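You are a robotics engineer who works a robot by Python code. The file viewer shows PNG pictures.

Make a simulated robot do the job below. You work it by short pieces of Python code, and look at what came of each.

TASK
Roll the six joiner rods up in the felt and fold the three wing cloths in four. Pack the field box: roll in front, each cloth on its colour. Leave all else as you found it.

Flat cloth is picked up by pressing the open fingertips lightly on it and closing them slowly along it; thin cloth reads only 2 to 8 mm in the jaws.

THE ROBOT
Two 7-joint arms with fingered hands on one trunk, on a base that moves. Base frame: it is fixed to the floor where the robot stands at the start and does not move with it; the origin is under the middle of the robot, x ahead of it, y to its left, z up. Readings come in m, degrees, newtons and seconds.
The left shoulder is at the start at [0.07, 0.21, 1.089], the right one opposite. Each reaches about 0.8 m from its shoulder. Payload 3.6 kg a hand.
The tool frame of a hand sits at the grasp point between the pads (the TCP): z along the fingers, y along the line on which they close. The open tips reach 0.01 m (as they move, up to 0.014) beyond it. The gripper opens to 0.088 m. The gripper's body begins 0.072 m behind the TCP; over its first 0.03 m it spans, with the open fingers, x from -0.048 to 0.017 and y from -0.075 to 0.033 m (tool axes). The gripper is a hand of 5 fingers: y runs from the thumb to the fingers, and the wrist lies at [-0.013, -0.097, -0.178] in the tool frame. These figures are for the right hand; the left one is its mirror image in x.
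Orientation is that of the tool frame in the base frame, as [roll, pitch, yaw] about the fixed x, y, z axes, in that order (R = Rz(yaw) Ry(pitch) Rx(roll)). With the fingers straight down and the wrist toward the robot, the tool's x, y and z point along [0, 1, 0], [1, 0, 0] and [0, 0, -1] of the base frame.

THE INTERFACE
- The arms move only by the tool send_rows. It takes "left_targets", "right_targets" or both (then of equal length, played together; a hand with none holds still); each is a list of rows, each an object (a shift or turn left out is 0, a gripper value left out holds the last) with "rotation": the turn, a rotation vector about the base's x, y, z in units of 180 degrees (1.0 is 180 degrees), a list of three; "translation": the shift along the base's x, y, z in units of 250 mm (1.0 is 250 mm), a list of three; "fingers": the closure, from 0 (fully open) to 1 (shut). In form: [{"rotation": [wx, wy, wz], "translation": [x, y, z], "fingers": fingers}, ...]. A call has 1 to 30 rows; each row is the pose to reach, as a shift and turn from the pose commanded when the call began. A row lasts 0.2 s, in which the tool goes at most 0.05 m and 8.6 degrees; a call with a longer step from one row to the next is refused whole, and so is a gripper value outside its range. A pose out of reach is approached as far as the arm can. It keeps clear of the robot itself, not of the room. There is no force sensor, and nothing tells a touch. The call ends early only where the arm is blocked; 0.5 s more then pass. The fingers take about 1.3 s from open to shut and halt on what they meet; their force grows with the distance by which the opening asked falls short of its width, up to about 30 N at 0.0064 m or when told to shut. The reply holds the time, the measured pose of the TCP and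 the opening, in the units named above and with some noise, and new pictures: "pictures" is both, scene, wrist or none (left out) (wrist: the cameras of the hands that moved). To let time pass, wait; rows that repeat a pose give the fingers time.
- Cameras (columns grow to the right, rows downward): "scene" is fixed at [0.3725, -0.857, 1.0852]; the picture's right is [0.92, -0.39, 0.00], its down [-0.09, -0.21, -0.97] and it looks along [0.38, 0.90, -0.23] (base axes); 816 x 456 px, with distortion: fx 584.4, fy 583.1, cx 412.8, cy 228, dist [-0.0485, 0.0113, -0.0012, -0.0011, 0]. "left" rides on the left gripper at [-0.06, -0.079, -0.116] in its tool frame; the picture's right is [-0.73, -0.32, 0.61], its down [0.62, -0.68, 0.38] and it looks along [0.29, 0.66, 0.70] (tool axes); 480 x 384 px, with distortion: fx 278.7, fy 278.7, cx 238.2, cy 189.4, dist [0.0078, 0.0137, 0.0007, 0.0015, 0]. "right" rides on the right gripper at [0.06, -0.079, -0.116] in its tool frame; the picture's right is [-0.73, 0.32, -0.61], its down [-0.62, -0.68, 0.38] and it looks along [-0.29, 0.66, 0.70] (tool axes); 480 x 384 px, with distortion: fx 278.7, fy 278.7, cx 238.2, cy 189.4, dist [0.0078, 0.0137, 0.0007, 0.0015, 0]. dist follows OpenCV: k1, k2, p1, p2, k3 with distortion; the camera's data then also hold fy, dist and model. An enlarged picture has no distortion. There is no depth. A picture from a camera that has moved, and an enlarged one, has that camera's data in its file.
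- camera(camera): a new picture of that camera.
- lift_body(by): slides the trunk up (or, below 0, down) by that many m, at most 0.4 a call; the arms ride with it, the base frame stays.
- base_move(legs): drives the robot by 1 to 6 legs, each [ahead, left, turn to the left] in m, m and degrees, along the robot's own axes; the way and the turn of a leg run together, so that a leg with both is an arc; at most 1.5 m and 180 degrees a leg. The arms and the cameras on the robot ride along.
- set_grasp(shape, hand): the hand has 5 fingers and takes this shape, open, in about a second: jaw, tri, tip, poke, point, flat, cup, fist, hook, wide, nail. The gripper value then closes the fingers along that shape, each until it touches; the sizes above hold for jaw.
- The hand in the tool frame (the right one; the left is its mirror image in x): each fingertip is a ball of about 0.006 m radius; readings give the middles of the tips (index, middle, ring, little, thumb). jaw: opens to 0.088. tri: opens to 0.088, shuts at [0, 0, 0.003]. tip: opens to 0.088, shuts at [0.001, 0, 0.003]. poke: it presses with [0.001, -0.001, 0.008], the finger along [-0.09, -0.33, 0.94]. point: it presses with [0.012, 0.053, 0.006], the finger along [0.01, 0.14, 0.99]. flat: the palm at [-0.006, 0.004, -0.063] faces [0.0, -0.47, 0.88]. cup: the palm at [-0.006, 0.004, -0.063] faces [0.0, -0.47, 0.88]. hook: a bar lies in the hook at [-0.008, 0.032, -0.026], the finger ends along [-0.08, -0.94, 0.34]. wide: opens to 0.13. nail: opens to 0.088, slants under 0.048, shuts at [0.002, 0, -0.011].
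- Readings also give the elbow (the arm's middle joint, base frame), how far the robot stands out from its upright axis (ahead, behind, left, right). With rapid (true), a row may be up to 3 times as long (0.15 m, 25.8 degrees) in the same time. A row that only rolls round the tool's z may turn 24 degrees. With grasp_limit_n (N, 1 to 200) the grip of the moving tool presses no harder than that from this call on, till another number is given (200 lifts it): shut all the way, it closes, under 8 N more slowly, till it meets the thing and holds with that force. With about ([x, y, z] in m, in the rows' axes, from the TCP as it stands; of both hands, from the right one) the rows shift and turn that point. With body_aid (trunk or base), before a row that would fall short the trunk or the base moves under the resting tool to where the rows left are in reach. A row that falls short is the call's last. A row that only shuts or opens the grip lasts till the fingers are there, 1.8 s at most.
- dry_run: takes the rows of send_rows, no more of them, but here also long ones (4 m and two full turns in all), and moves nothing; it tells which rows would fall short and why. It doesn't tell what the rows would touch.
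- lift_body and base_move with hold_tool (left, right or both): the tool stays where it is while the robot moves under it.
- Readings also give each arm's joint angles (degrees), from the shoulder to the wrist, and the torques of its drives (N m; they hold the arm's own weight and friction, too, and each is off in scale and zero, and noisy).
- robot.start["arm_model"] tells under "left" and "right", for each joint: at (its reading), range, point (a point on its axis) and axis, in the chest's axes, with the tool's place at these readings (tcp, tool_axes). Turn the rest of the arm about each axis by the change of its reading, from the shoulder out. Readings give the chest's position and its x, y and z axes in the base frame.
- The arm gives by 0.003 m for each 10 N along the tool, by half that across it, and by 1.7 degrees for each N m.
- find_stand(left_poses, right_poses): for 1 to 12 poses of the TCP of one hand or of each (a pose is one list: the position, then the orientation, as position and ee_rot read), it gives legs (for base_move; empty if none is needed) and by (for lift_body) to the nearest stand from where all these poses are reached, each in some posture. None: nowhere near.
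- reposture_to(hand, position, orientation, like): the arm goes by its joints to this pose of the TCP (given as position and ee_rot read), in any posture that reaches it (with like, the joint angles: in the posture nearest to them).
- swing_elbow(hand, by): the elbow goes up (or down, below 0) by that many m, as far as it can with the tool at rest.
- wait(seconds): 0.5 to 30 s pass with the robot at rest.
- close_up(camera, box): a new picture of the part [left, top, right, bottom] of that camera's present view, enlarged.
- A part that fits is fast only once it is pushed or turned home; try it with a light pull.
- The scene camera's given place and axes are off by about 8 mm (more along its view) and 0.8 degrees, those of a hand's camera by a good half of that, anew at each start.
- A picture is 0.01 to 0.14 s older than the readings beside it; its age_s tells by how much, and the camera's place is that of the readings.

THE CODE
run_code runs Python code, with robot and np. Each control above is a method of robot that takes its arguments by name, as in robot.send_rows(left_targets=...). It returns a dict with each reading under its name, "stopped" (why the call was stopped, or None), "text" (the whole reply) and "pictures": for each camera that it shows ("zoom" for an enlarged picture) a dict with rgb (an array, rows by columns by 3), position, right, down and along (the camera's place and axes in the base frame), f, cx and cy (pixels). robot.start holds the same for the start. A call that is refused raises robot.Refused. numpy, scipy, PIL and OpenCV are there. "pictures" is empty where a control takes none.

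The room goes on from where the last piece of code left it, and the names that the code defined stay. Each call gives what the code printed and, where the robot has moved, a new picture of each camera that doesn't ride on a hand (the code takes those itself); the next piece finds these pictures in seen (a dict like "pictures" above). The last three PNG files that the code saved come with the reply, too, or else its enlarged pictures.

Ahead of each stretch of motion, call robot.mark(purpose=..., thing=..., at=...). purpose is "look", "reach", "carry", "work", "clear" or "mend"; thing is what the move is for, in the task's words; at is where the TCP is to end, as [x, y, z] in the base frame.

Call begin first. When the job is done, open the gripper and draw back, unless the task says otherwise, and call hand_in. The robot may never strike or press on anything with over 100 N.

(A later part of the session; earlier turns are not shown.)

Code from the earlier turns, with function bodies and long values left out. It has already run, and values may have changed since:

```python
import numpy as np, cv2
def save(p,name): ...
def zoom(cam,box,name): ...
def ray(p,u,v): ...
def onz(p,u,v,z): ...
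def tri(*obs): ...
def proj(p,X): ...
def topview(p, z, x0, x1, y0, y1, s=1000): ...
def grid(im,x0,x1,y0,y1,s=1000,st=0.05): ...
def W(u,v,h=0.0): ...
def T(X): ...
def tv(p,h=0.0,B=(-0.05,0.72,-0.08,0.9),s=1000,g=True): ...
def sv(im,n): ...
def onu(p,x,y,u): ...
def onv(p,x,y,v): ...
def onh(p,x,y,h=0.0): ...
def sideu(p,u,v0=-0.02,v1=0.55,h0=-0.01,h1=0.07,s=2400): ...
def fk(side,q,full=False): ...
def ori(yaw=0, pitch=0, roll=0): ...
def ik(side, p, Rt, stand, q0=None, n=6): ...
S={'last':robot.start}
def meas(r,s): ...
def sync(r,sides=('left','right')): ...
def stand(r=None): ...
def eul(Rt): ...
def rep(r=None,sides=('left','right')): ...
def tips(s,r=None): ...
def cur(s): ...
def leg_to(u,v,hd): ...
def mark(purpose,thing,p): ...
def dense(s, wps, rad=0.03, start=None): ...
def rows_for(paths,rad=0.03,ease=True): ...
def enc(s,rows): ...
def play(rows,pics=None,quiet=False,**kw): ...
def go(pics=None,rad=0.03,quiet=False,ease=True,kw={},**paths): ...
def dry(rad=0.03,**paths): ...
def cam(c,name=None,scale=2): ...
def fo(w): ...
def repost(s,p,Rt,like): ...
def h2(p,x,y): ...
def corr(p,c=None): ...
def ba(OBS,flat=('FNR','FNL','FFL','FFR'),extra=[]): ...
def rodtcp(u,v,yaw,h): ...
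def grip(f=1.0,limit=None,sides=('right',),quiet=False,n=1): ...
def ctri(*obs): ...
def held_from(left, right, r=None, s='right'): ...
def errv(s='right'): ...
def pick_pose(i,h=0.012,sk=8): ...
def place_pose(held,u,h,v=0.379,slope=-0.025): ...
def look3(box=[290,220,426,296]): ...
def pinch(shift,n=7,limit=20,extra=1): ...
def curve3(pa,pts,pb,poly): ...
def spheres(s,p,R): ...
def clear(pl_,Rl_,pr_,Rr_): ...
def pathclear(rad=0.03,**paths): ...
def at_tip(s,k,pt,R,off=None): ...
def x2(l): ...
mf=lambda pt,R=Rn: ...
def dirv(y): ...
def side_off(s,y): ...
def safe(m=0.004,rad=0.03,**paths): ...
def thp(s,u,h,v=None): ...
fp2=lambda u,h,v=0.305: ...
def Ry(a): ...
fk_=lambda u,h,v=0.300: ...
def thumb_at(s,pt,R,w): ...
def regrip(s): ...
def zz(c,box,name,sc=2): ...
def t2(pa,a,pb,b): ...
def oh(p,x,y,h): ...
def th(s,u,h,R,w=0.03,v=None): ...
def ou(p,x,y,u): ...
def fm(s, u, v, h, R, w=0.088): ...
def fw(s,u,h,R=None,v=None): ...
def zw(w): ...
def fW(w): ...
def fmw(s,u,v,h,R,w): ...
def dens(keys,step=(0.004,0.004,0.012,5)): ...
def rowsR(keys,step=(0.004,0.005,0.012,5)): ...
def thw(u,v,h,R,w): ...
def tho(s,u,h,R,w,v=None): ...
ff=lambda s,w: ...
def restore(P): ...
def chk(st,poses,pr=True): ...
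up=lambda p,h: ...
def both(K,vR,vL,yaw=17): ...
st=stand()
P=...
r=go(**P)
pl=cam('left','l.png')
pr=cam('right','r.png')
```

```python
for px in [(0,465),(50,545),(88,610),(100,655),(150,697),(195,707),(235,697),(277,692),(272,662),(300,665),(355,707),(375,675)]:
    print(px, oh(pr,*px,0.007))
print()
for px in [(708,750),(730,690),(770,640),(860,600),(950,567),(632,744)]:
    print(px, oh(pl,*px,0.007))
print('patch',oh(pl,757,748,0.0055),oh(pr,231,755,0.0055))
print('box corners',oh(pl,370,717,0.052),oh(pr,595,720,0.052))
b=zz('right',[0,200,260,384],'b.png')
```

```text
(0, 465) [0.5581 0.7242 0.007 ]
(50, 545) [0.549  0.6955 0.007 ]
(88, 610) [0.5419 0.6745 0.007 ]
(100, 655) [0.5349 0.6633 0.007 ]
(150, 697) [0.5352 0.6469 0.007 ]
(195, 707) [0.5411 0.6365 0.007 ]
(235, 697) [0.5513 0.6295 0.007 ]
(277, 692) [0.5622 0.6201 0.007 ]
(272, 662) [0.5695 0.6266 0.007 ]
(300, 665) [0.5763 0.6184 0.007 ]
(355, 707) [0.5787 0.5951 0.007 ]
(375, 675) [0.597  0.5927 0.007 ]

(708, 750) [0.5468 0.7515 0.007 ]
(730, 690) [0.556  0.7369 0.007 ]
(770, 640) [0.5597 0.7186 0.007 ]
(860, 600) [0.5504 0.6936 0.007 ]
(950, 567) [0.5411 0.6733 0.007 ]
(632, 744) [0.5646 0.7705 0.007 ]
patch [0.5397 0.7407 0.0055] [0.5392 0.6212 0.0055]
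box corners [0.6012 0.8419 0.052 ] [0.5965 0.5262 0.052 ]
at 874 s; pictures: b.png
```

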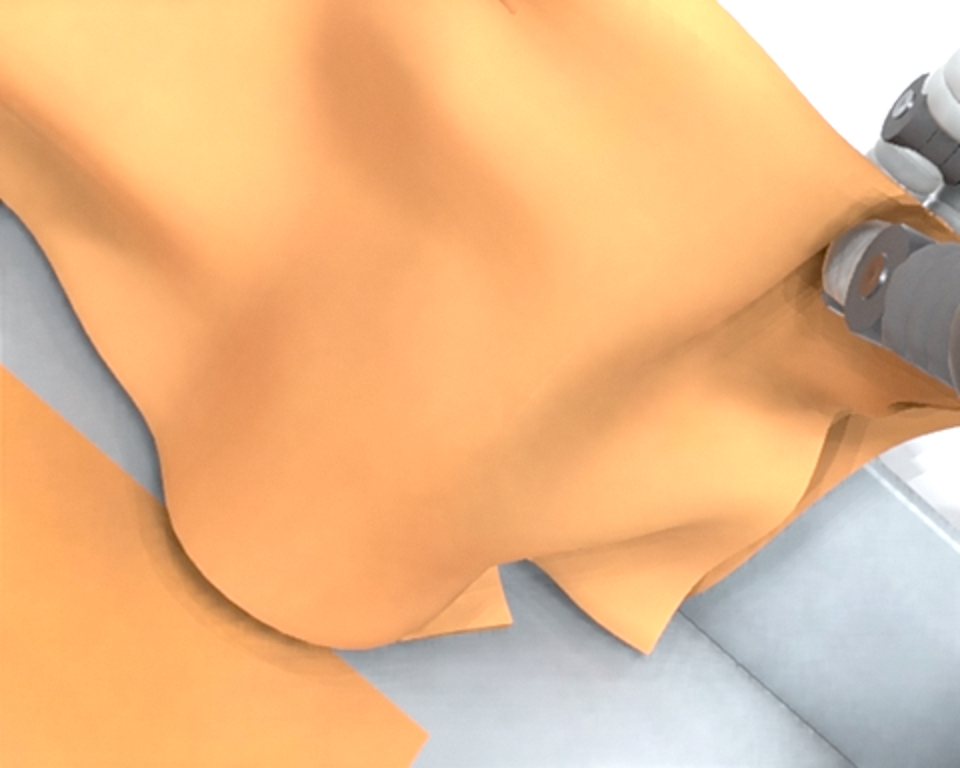

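```python
K=[(0.53,0.097,-32,0.619),(0.505,0.083,-25,0.621),(0.490,0.066,-19,0.623)]
P=dict(right=[((u,v,h),ori(15,a_,0),1,0.010) for u,h,a_,v in K],left=[((u,v+0.129,h),ori(-15,a_,0),1,0.010) for u,h,a_,v in K])
safe(**P); r=go(**P)
a=zz('scene',[520,120,680,250],'a.png'); pl=cam('left','l.png'); pr=cam('right','r.png')
```

```text
clear 0.016
t 876.5 stopped None stand [-0.273  0.679 -0.1    1.053]
  right at [0.4902 0.6251 0.067 ] [ 14.7 -19.2   0. ] err [0.2 2.1 1. ] w 0.0066 q [85, 16, -85, 55, 52, -41, 39]
  left at [0.4889 0.752  0.0667] [-14.9 -19.2  -0.3] err [-1.1  0.   0.7] w 0.0046 q [89, 19, -94, 57, 58, -37, 42]
at 877 s; pictures: scene, a.png, l.png, r.png
```

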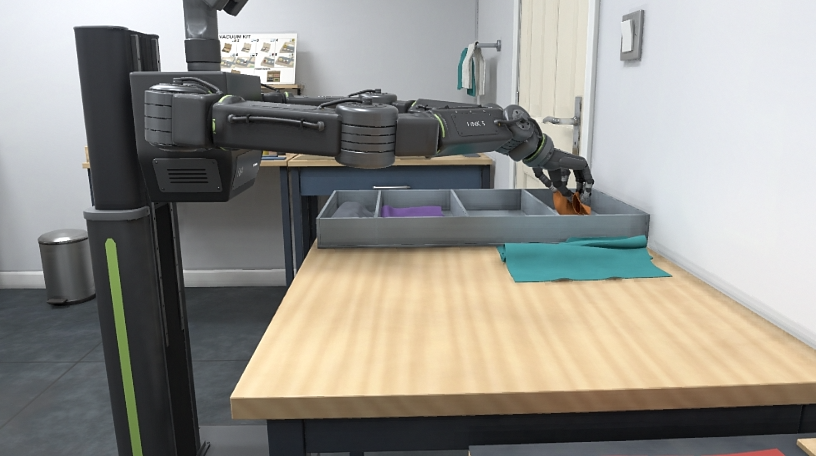

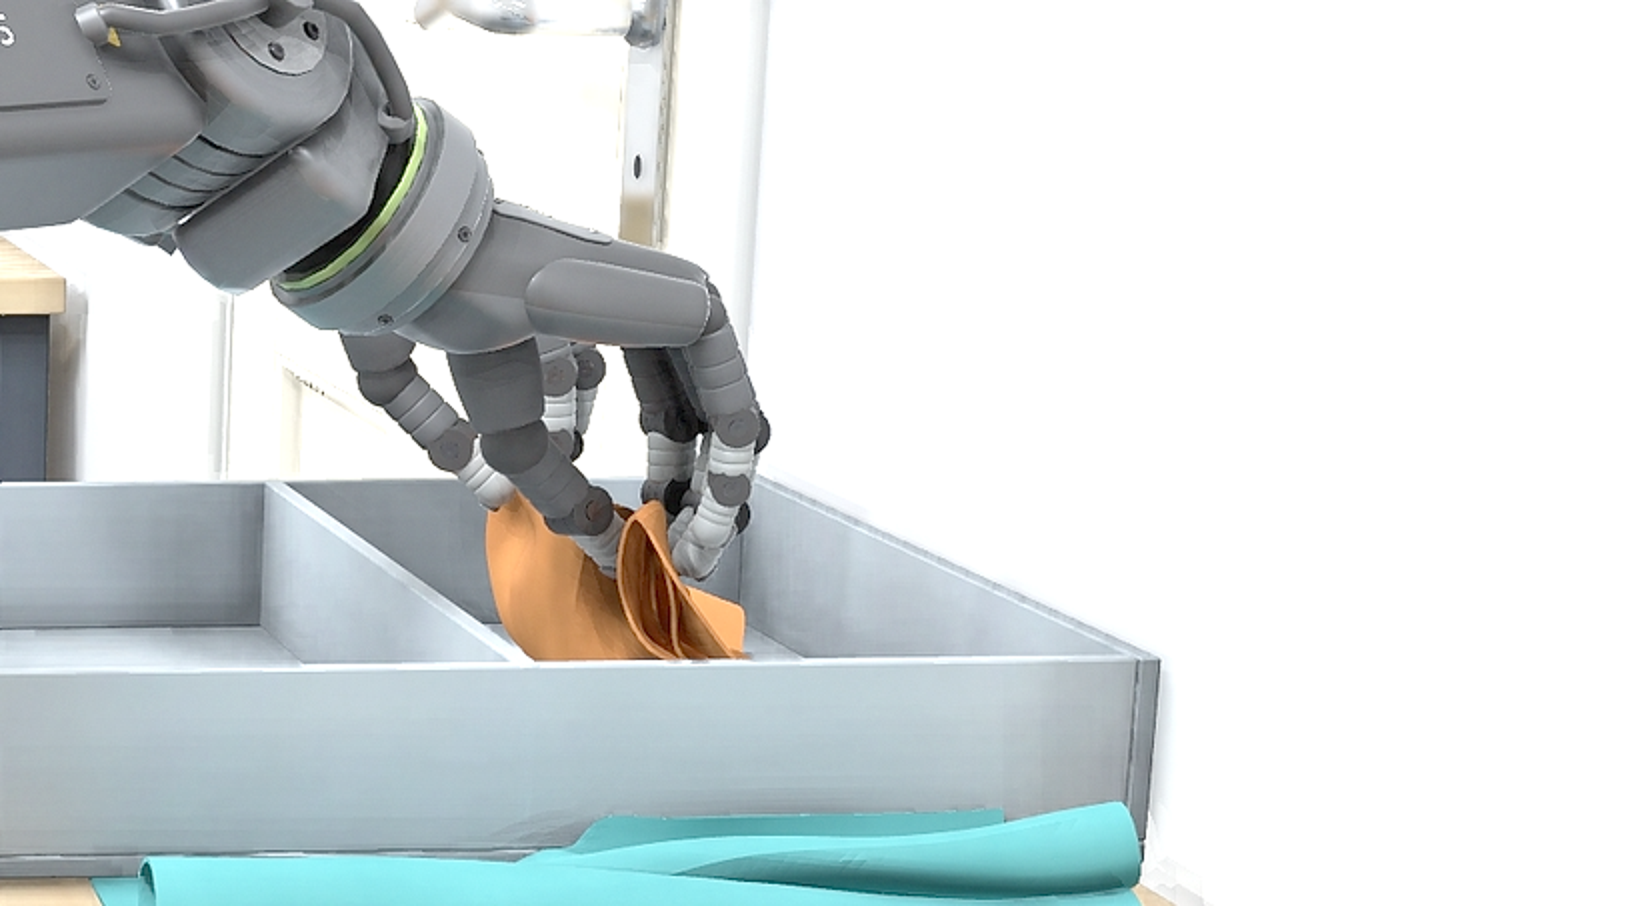

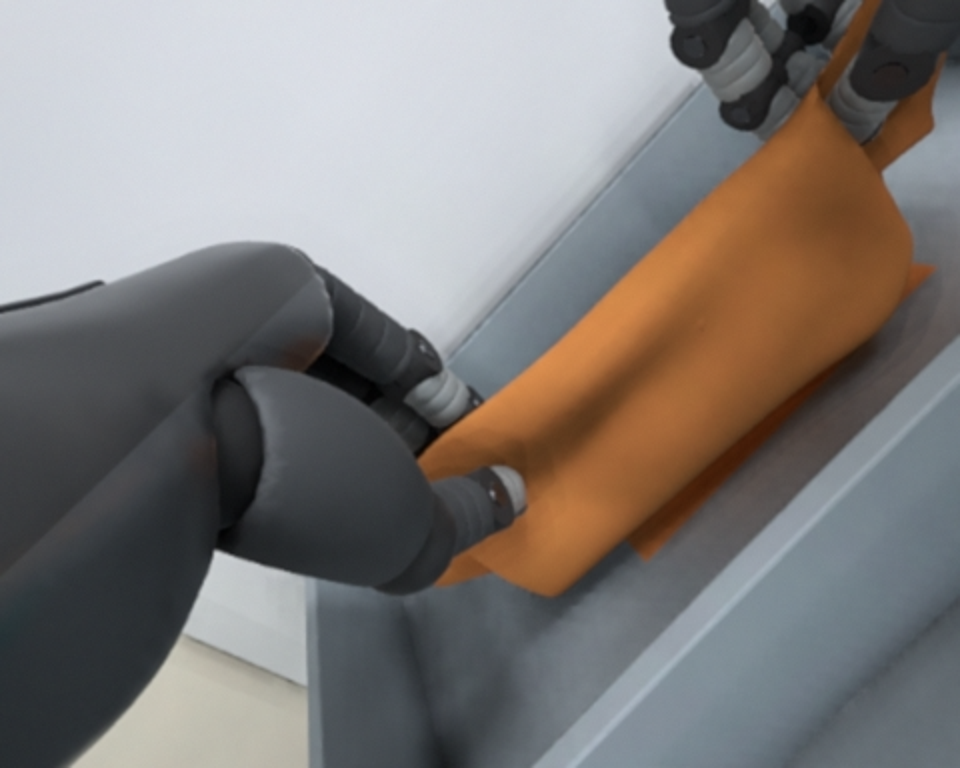

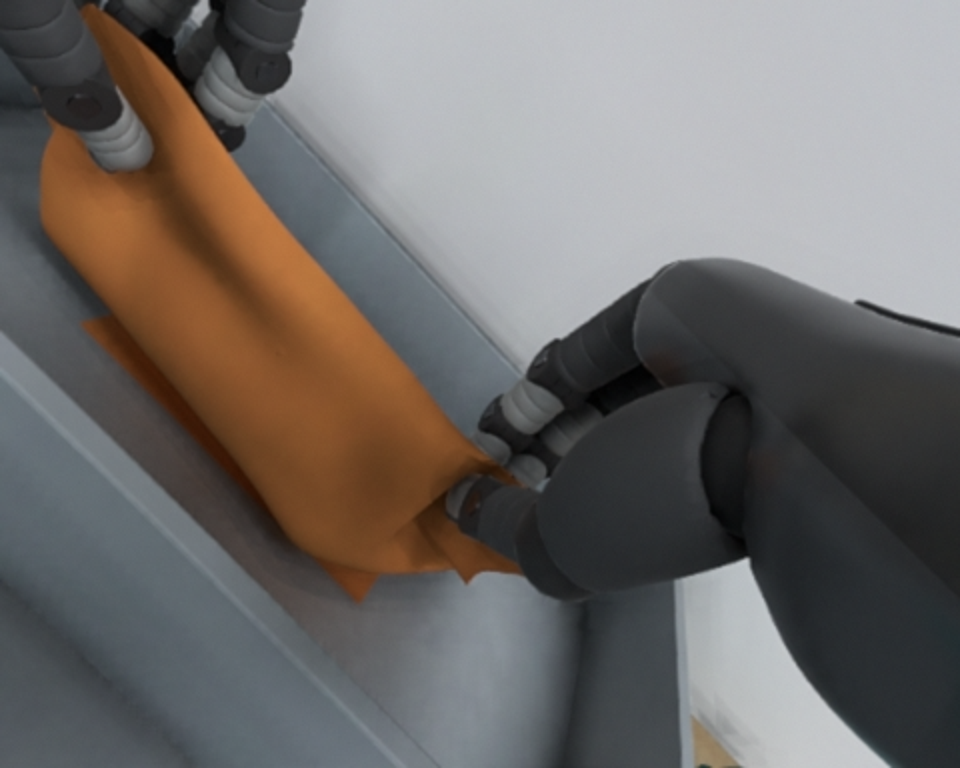

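```python
K=[(0.480,0.048,-15,0.623),(0.474,0.033,-11,0.623)]
P=dict(right=[((u,v,h),ori(15,a_,0),1,0.009) for u,h,a_,v in K],left=[((u,v+0.131,h),ori(-15,a_,0),1,0.009) for u,h,a_,v in K])
safe(**P); r=go(**P)
a=zz('scene',[520,120,680,250],'a.png'); pl=cam('left','l.png'); pr=cam('right','r.png')
```

```text
clear 0.011
t 878.3 stopped None stand [-0.273  0.679 -0.1    1.053]
  right at [0.4751 0.6252 0.034 ] [ 15.  -11.5  -0.2] err [1.1 2.2 1. ] w 0.0066 q [84, 15, -85, 53, 58, -46, 34]
  left at [0.4731 0.7533 0.0343] [-15.1 -11.   -0.1] err [-0.9 -0.7  1.3] w 0.0044 q [88, 17, -94, 54, 66, -42, 34]
at 878 s; pictures: scene, a.png, l.png, r.png
```

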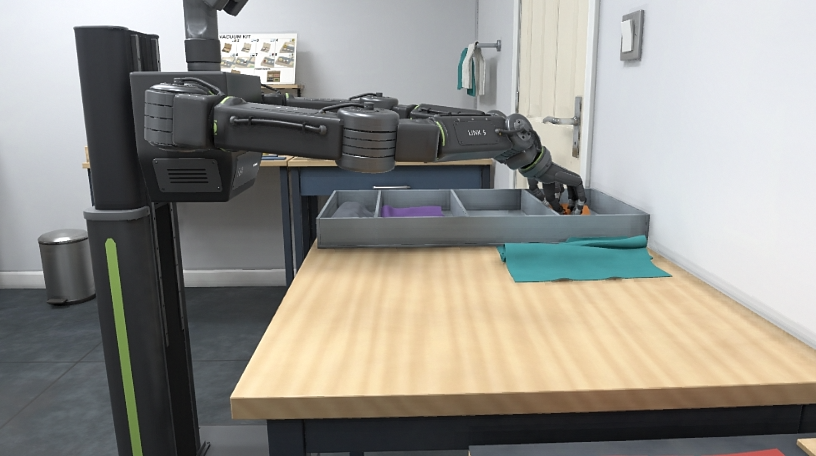

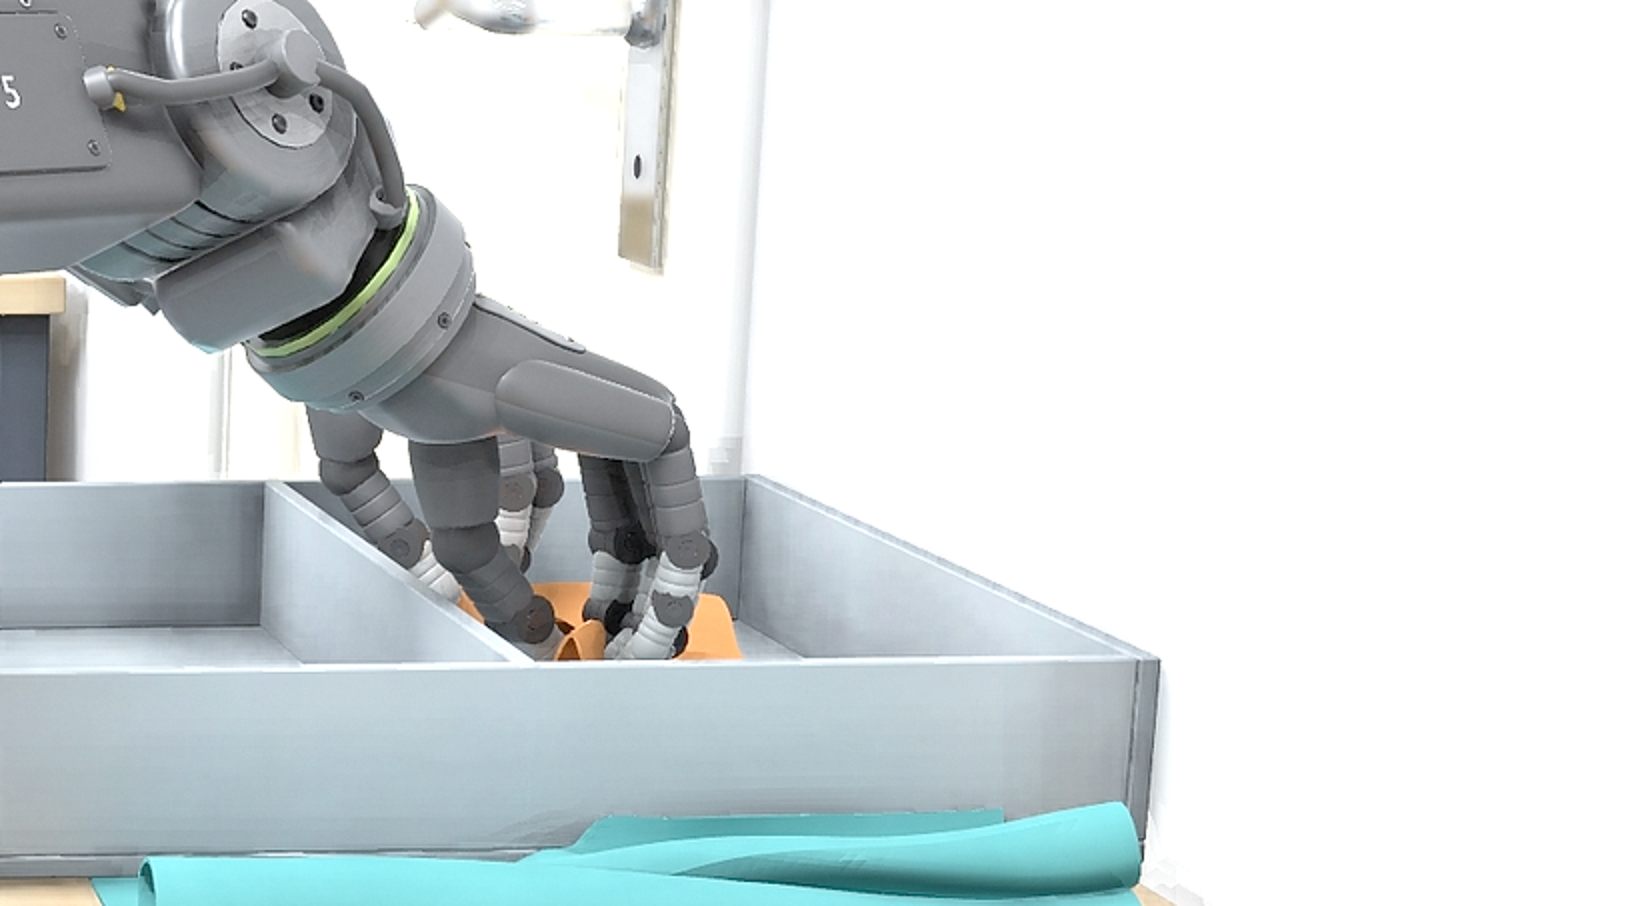

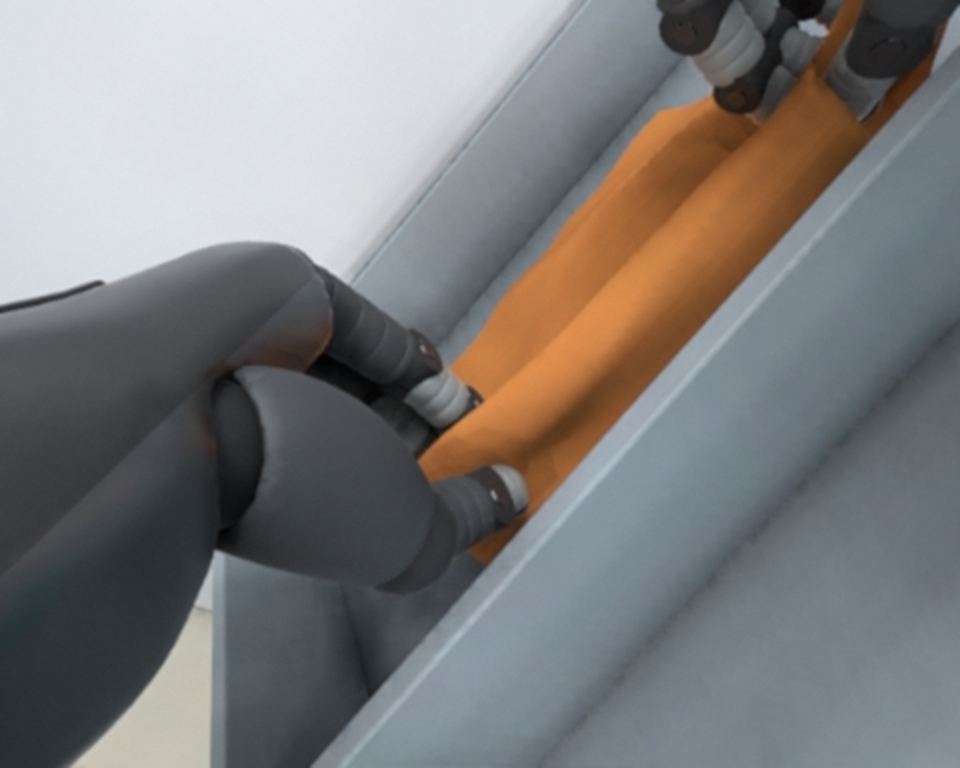

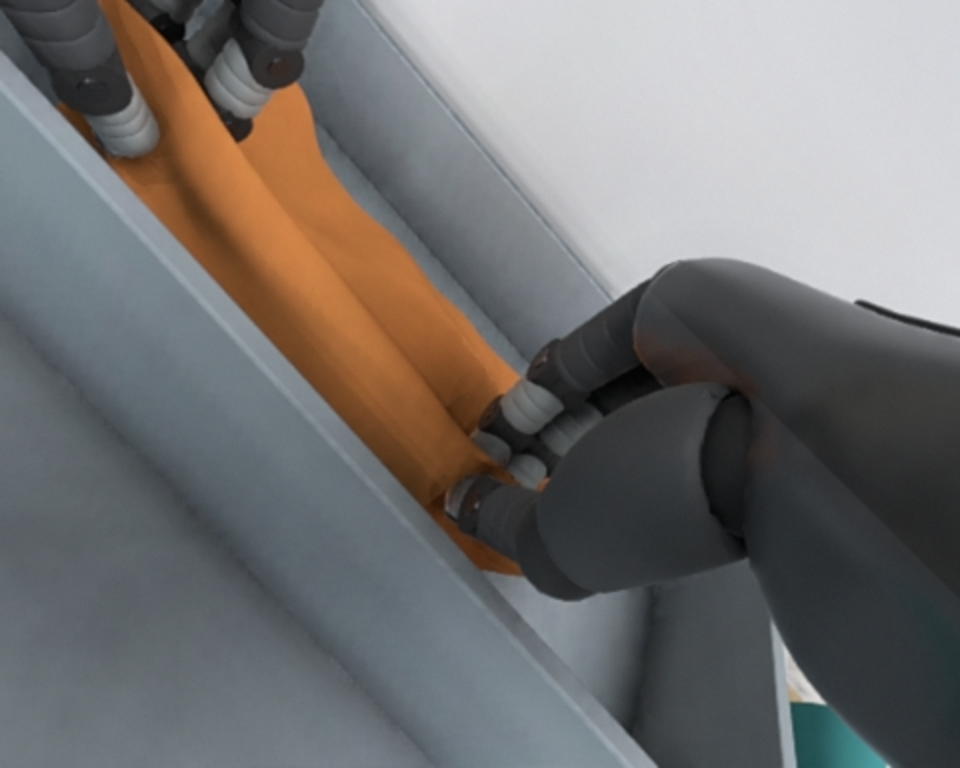

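```python
mark('clear','orange wing cloth',(0.47,0.688,0.16))
f=fo(0.026); print(f)
P={}
for s,sg in (('right',1),('left',-1)):
    p,R=cur(s)
    P[s]=[(p+[0,0,0.004],R,f,0.001),(p+[-0.007,0,0.022],R,f,0.006),(p+[-0.015,-sg*0.002,0.05],R,f,0.012),(p+[-0.005,-sg*0.012,0.125],ori(sg*15,-8,0),f,0.025)]
safe(**P); r=go(**P)
a=zz('scene',[520,120,680,250],'a.png'); pl=cam('left','l.png'); pr=cam('right','r.png')
```

```text
0.7045454545454546
clear 0.011
t 882.9 stopped None stand [-0.273  0.679 -0.1    1.052]
  right at [0.4682 0.6105 0.1577] [14.7 -8.1 -0.3] err [-0.8 -0.5 -0.3] w 0.026 q [95, 14, -80, 50, 69, -60, 24]
  left at [0.4687 0.7693 0.1575] [-15.1  -8.    0. ] err [-0.3  3.3 -0.5] w 0.0253 q [99, 17, -88, 51, 77, -56, 24]
at 883 s; pictures: scene, a.png, l.png, r.png
```

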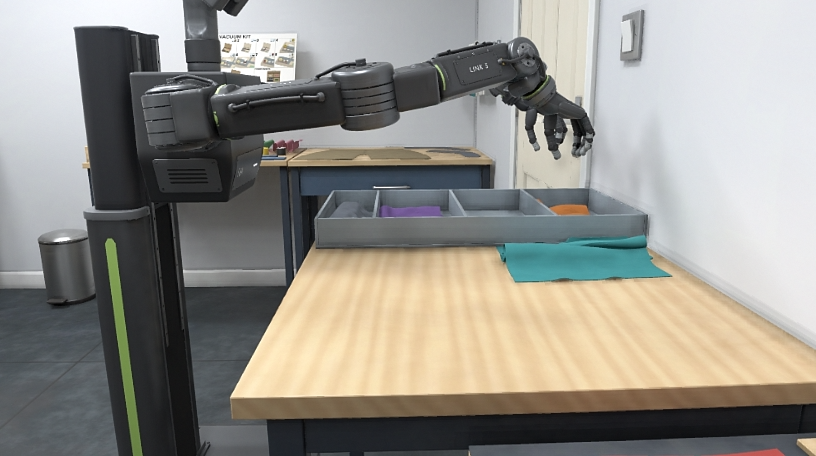

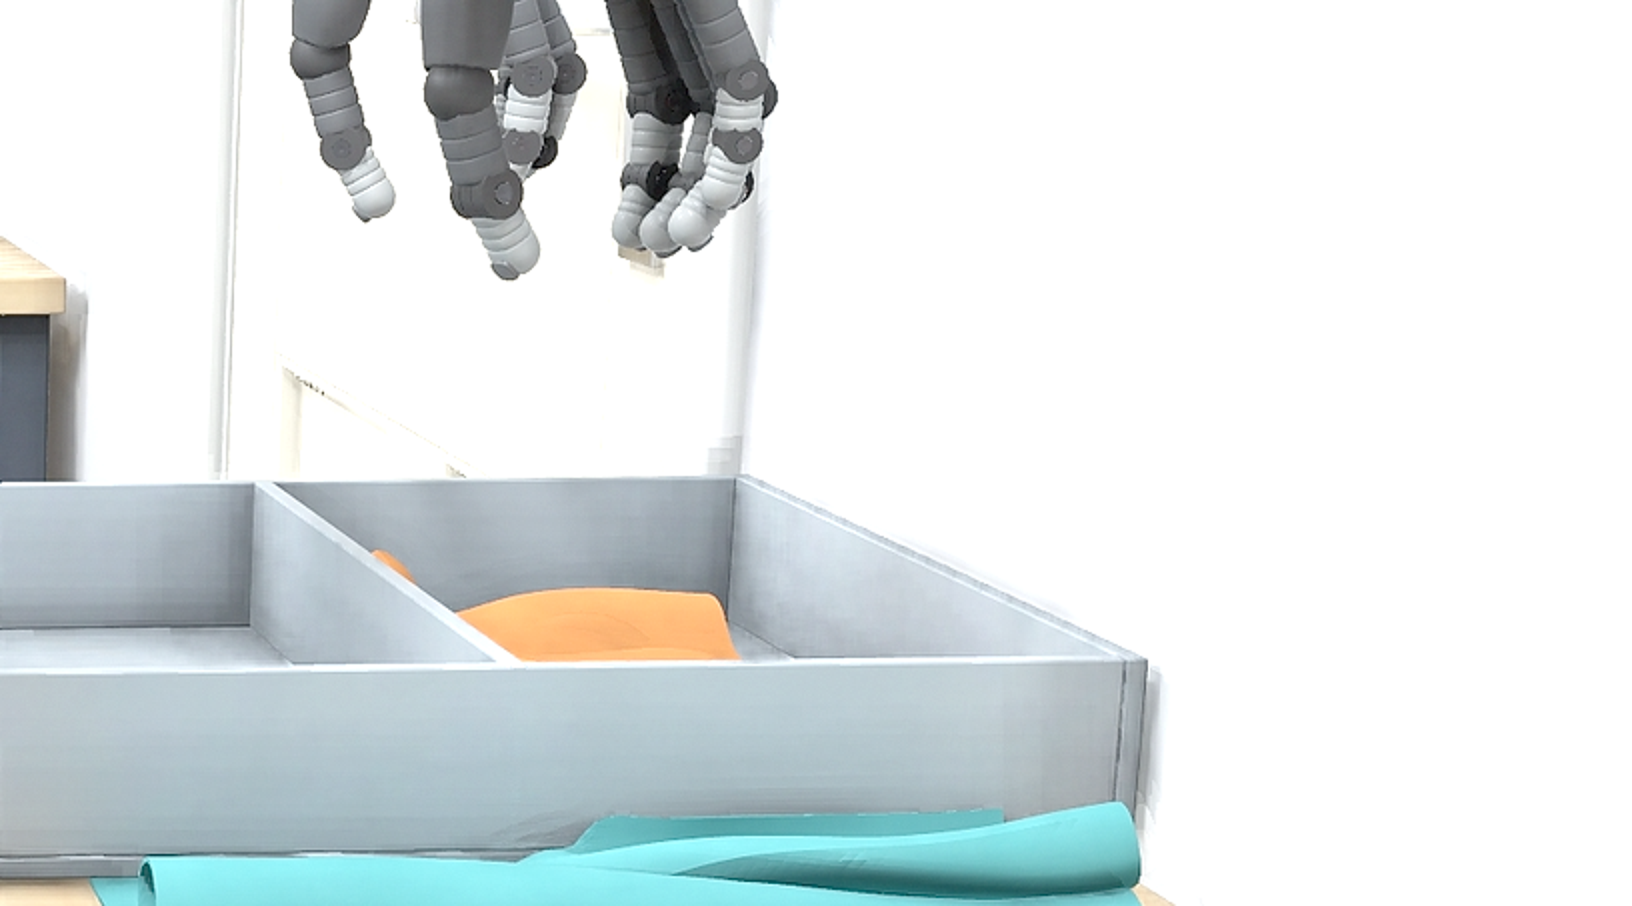

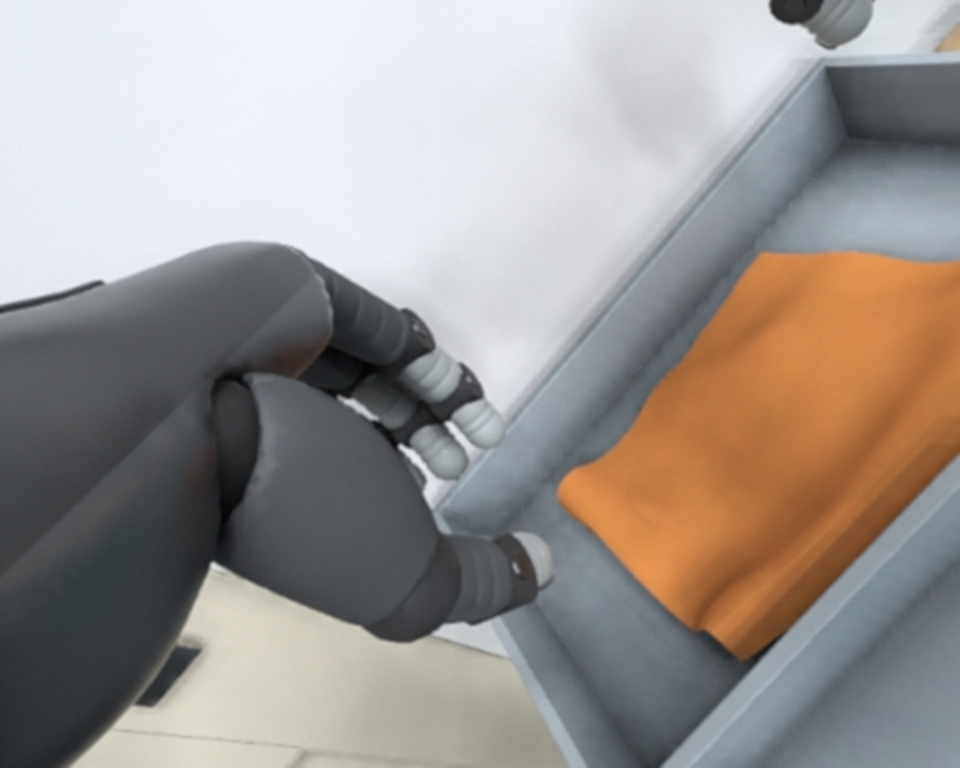

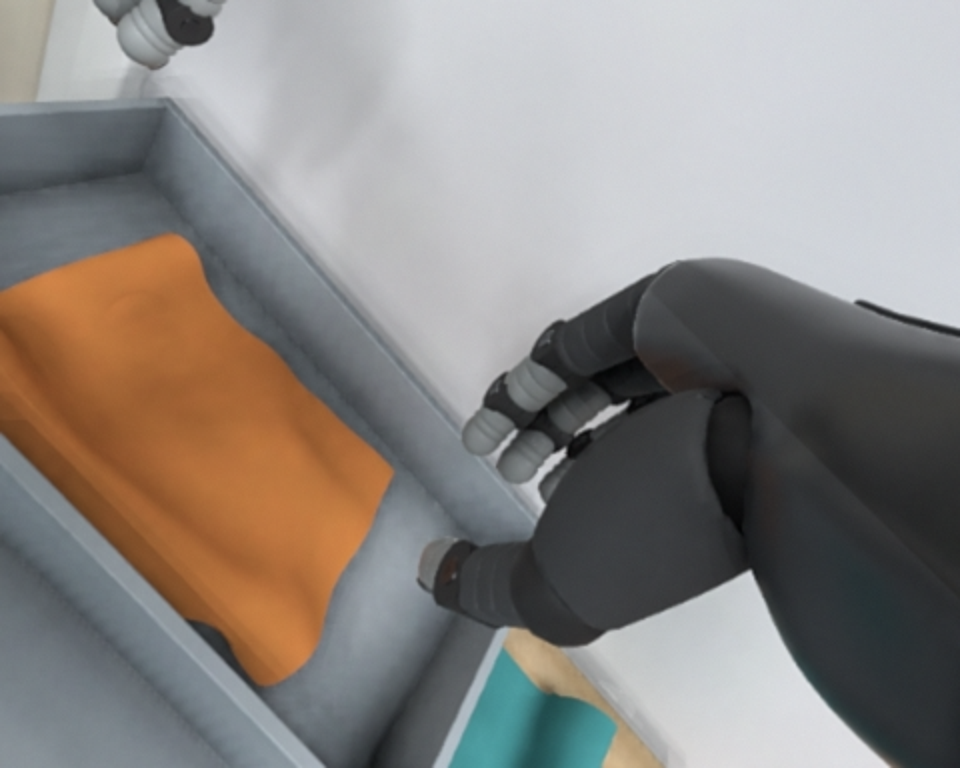

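```python
b=zz('left',[250,180,480,364],'b.png'); c=zz('right',[0,100,300,340],'c.png')
print('ridge left end',t2(a,(380,550),pl,(742,658)))
print('far-left corner',t2(pl,(560,490),pr,(178,236)))
print('far-right corner',t2(pl,(762,252),pr,(393,470)))
im1=tv(corr(pl),0.02,(0.40,0.62,0.54,0.84),2500); im2=tv(corr(pr),0.02,(0.40,0.62,0.54,0.84),2500)
sv(np.hstack([im1,im2]),'t.png')
```

```text
ridge left end (array([0.4466, 0.7662, 0.0409]), np.float64(0.0122))
far-left corner (array([0.5623, 0.7789, 0.0226]), np.float64(0.0006))
far-right corner (array([0.5734, 0.6112, 0.0144]), np.float64(0.0))
at 883 s; pictures: b.png, c.png, t.png
```

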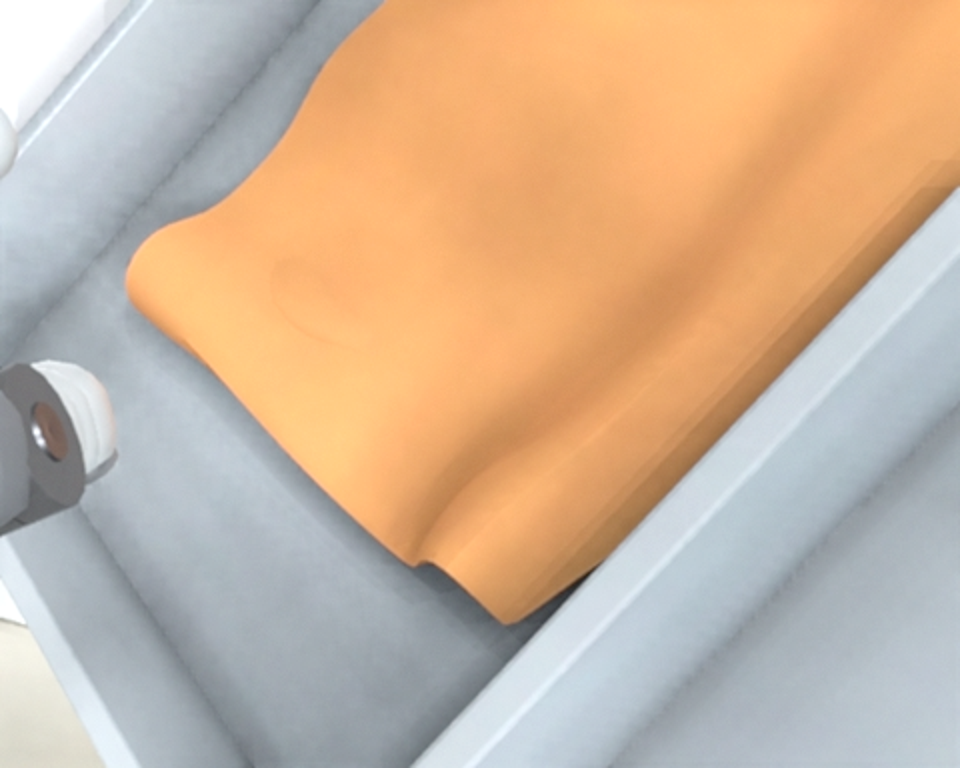

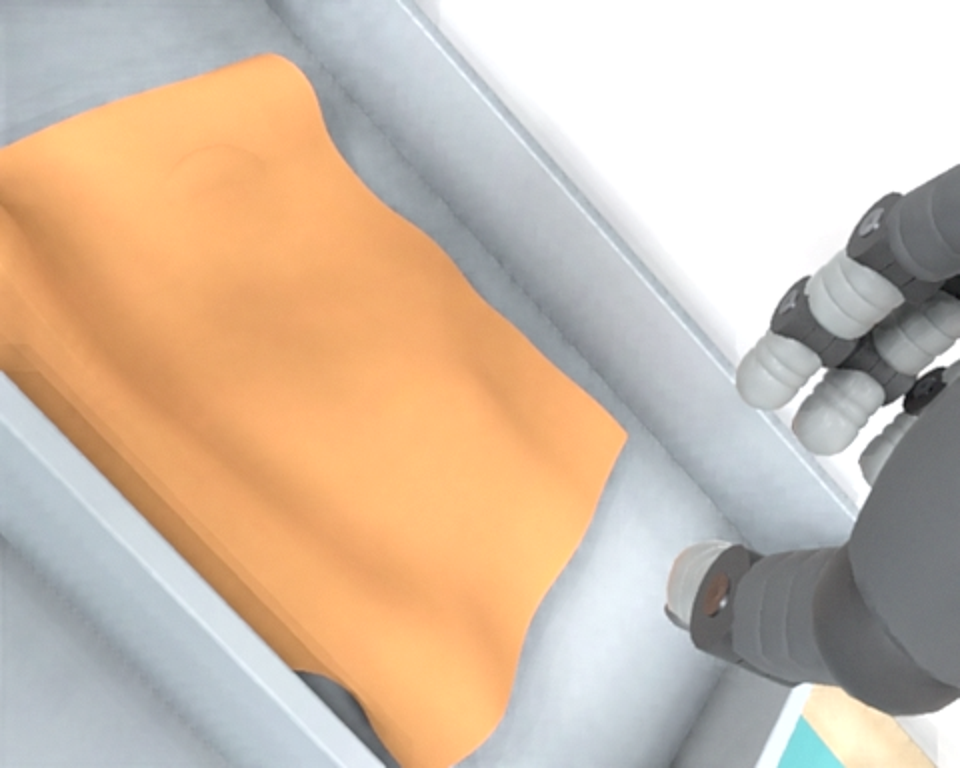

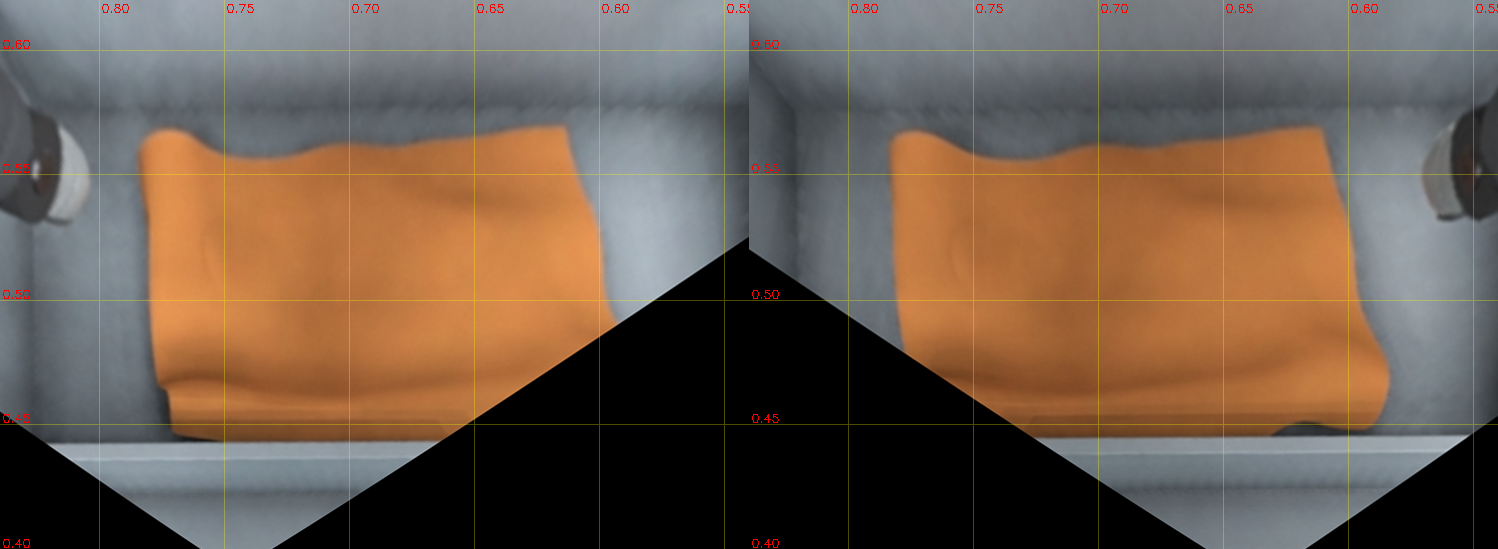

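```python
def ov(p,x,y,v):
    o,d=ray(corr(p),x/2-.25,y/2-.25); o=T(o); d2=T(W(*o)+d)-o
    return np.round(o+d2*(v-o[1])/d2[1],4)
a2=zz('scene',[540,190,600,224],'a.png')
print('orange bit',ov(a,380,550,0.77),ov(a,415,582,0.77),ov(a,590,588,0.775),ov(a,715,594,0.778))
print('ridge top', t2(a,(380,550),b,(430,562)), t2(a,(380,550),b,(470,590)), t2(a,(380,550),b,(505,622)))
a3=zz('scene',[370,190,450,235],'b.png')
```

```text
orange bit [0.4536 0.77   0.0419] [0.4652 0.77   0.0314] [0.5225 0.775  0.0281] [0.5638 0.778  0.0252]
ridge top (array([0.454 , 0.7699, 0.042 ]), np.float64(0.001)) (array([0.4502, 0.7679, 0.0414]), np.float64(0.0057)) (array([0.4468, 0.7669, 0.0408]), np.float64(0.0123))
at 883 s; pictures: a.png, b.png
```

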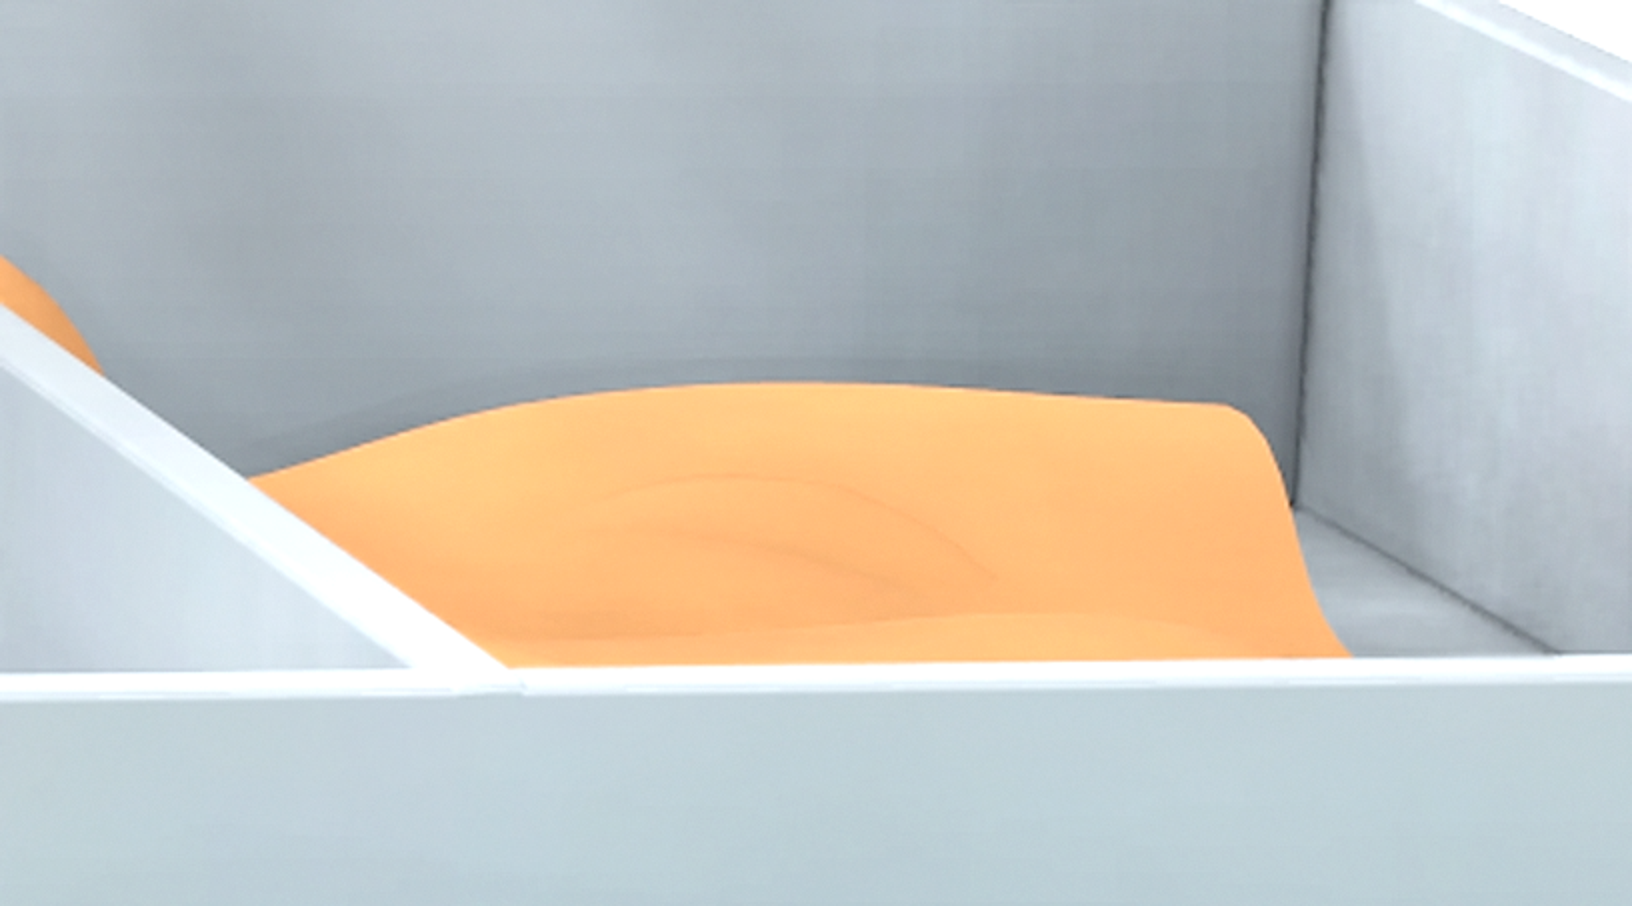

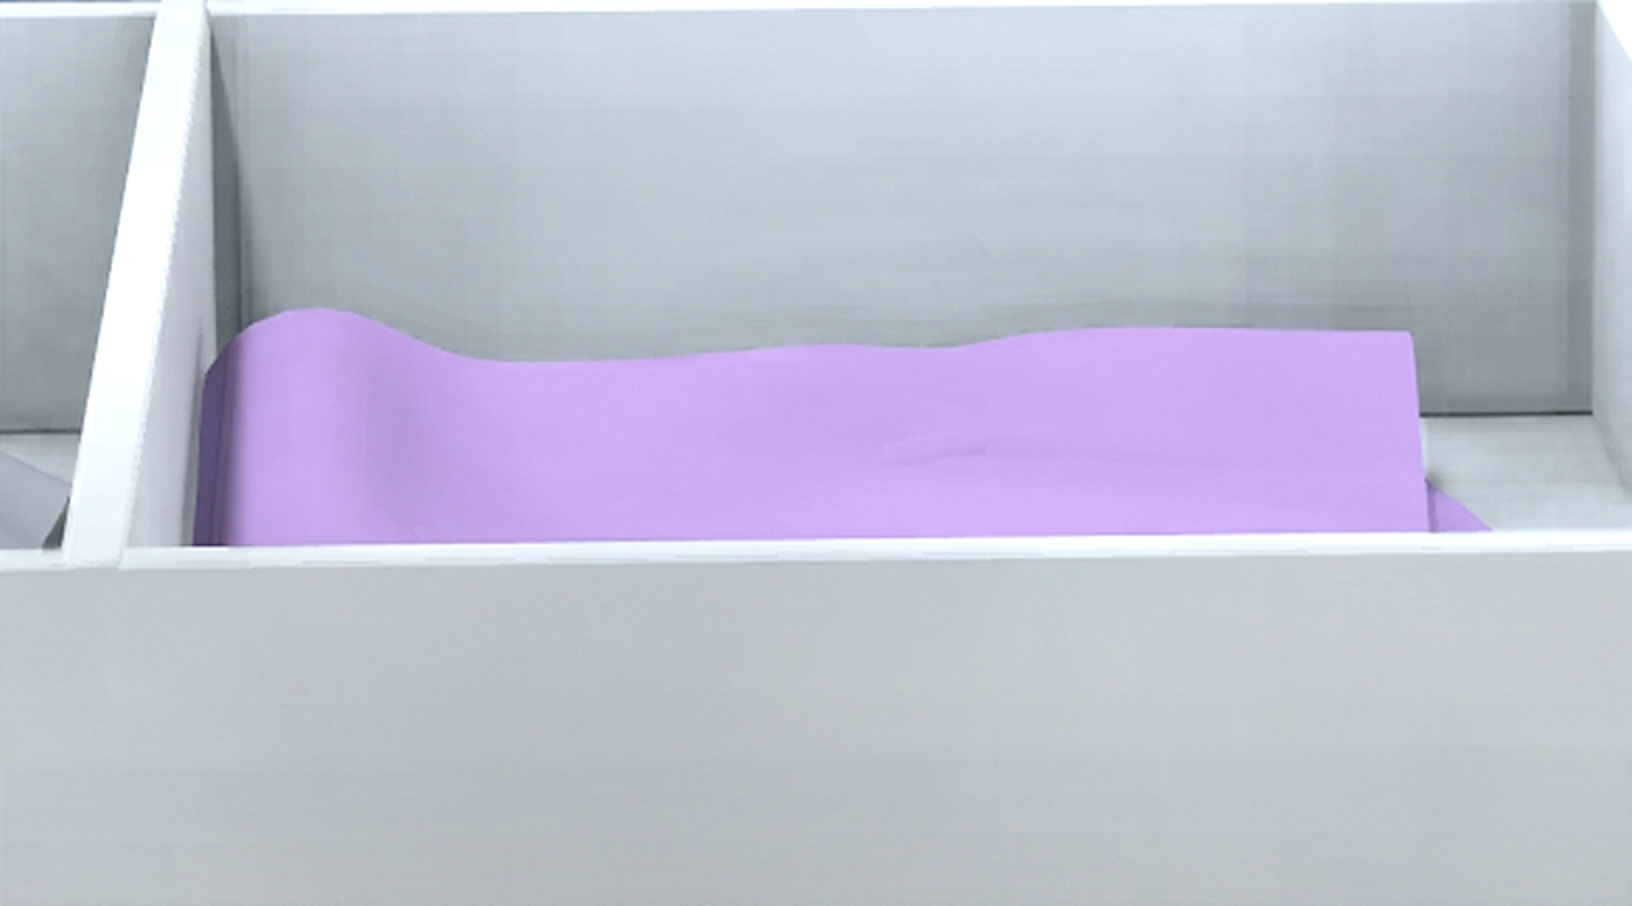

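```python
mark('work','orange wing cloth',(0.416,0.752,0.027))
f=fo(0.064); Rl=ori(-8,-5,0)
pr_,Rr_=cur('right')
P=dict(left=[((0.425,0.756,0.10),Rl,f,0.018),((0.422,0.754,0.056),Rl,f,0.012),((0.416,0.753,0.026),Rl,f,0.007)],
       right=[((0.42,0.59,0.16),ori(12,-10,0),fo(0.04),0.018),((0.40,0.58,0.16),ori(12,-10,0),fo(0.05),0.012),((0.39,0.575,0.16),ori(12,-10,0),fo(0.058),0.007)])
safe(**P); r=dry(**P); assert 'every row' in r['text']
r=go(**P); print(tips('left'))
a=zz('scene',[500,120,660,250],'a.png'); pl=cam('left','l.png'); pr=cam('right','r.png')
```

```text
clear 0.031
14 rows: every row is in reach
left fingertips at the last pose, as now bent (base frame): [[1.084, 0.174, 0.845], [1.091, 0.187, 0.845], [1.097, 0.198, 0.848], [1.104, 0.209, 0.858], [1.052, 0.196, 0.841]]
right fingertips at the last pose, as now bent (base frame): [[0.999, 0.031, 0.982], [0.997, 0.017, 0.982], [0.994, 0.003, 0.985], [0.992, -0.008, 0.995], [0.961, 0.034, 0.975]]
t 886.3 stopped None stand [-0.273  0.679 -0.1    1.053]
  left at [0.4149 0.7565 0.0248] [-8.  -4.9 -0.2] err [-1.1  3.5 -1.2] w 0.0663 q [90, 23, -97, 73, 59, -54, 54]
  right at [0.3894 0.5755 0.1602] [11.7 -9.9  0. ] err [-0.6  0.5  0.2] w 0.0579 q [96, 33, -82, 85, 62, -66, 45]
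[[0.4516 0.7457 0.0251]
 [0.4535 0.7608 0.0249]
 [0.4557 0.7748 0.0275]
 [0.4581 0.7872 0.0399]
 [0.3764 0.7617 0.0189]]
at 886 s; pictures: scene, a.png, l.png, r.png
```

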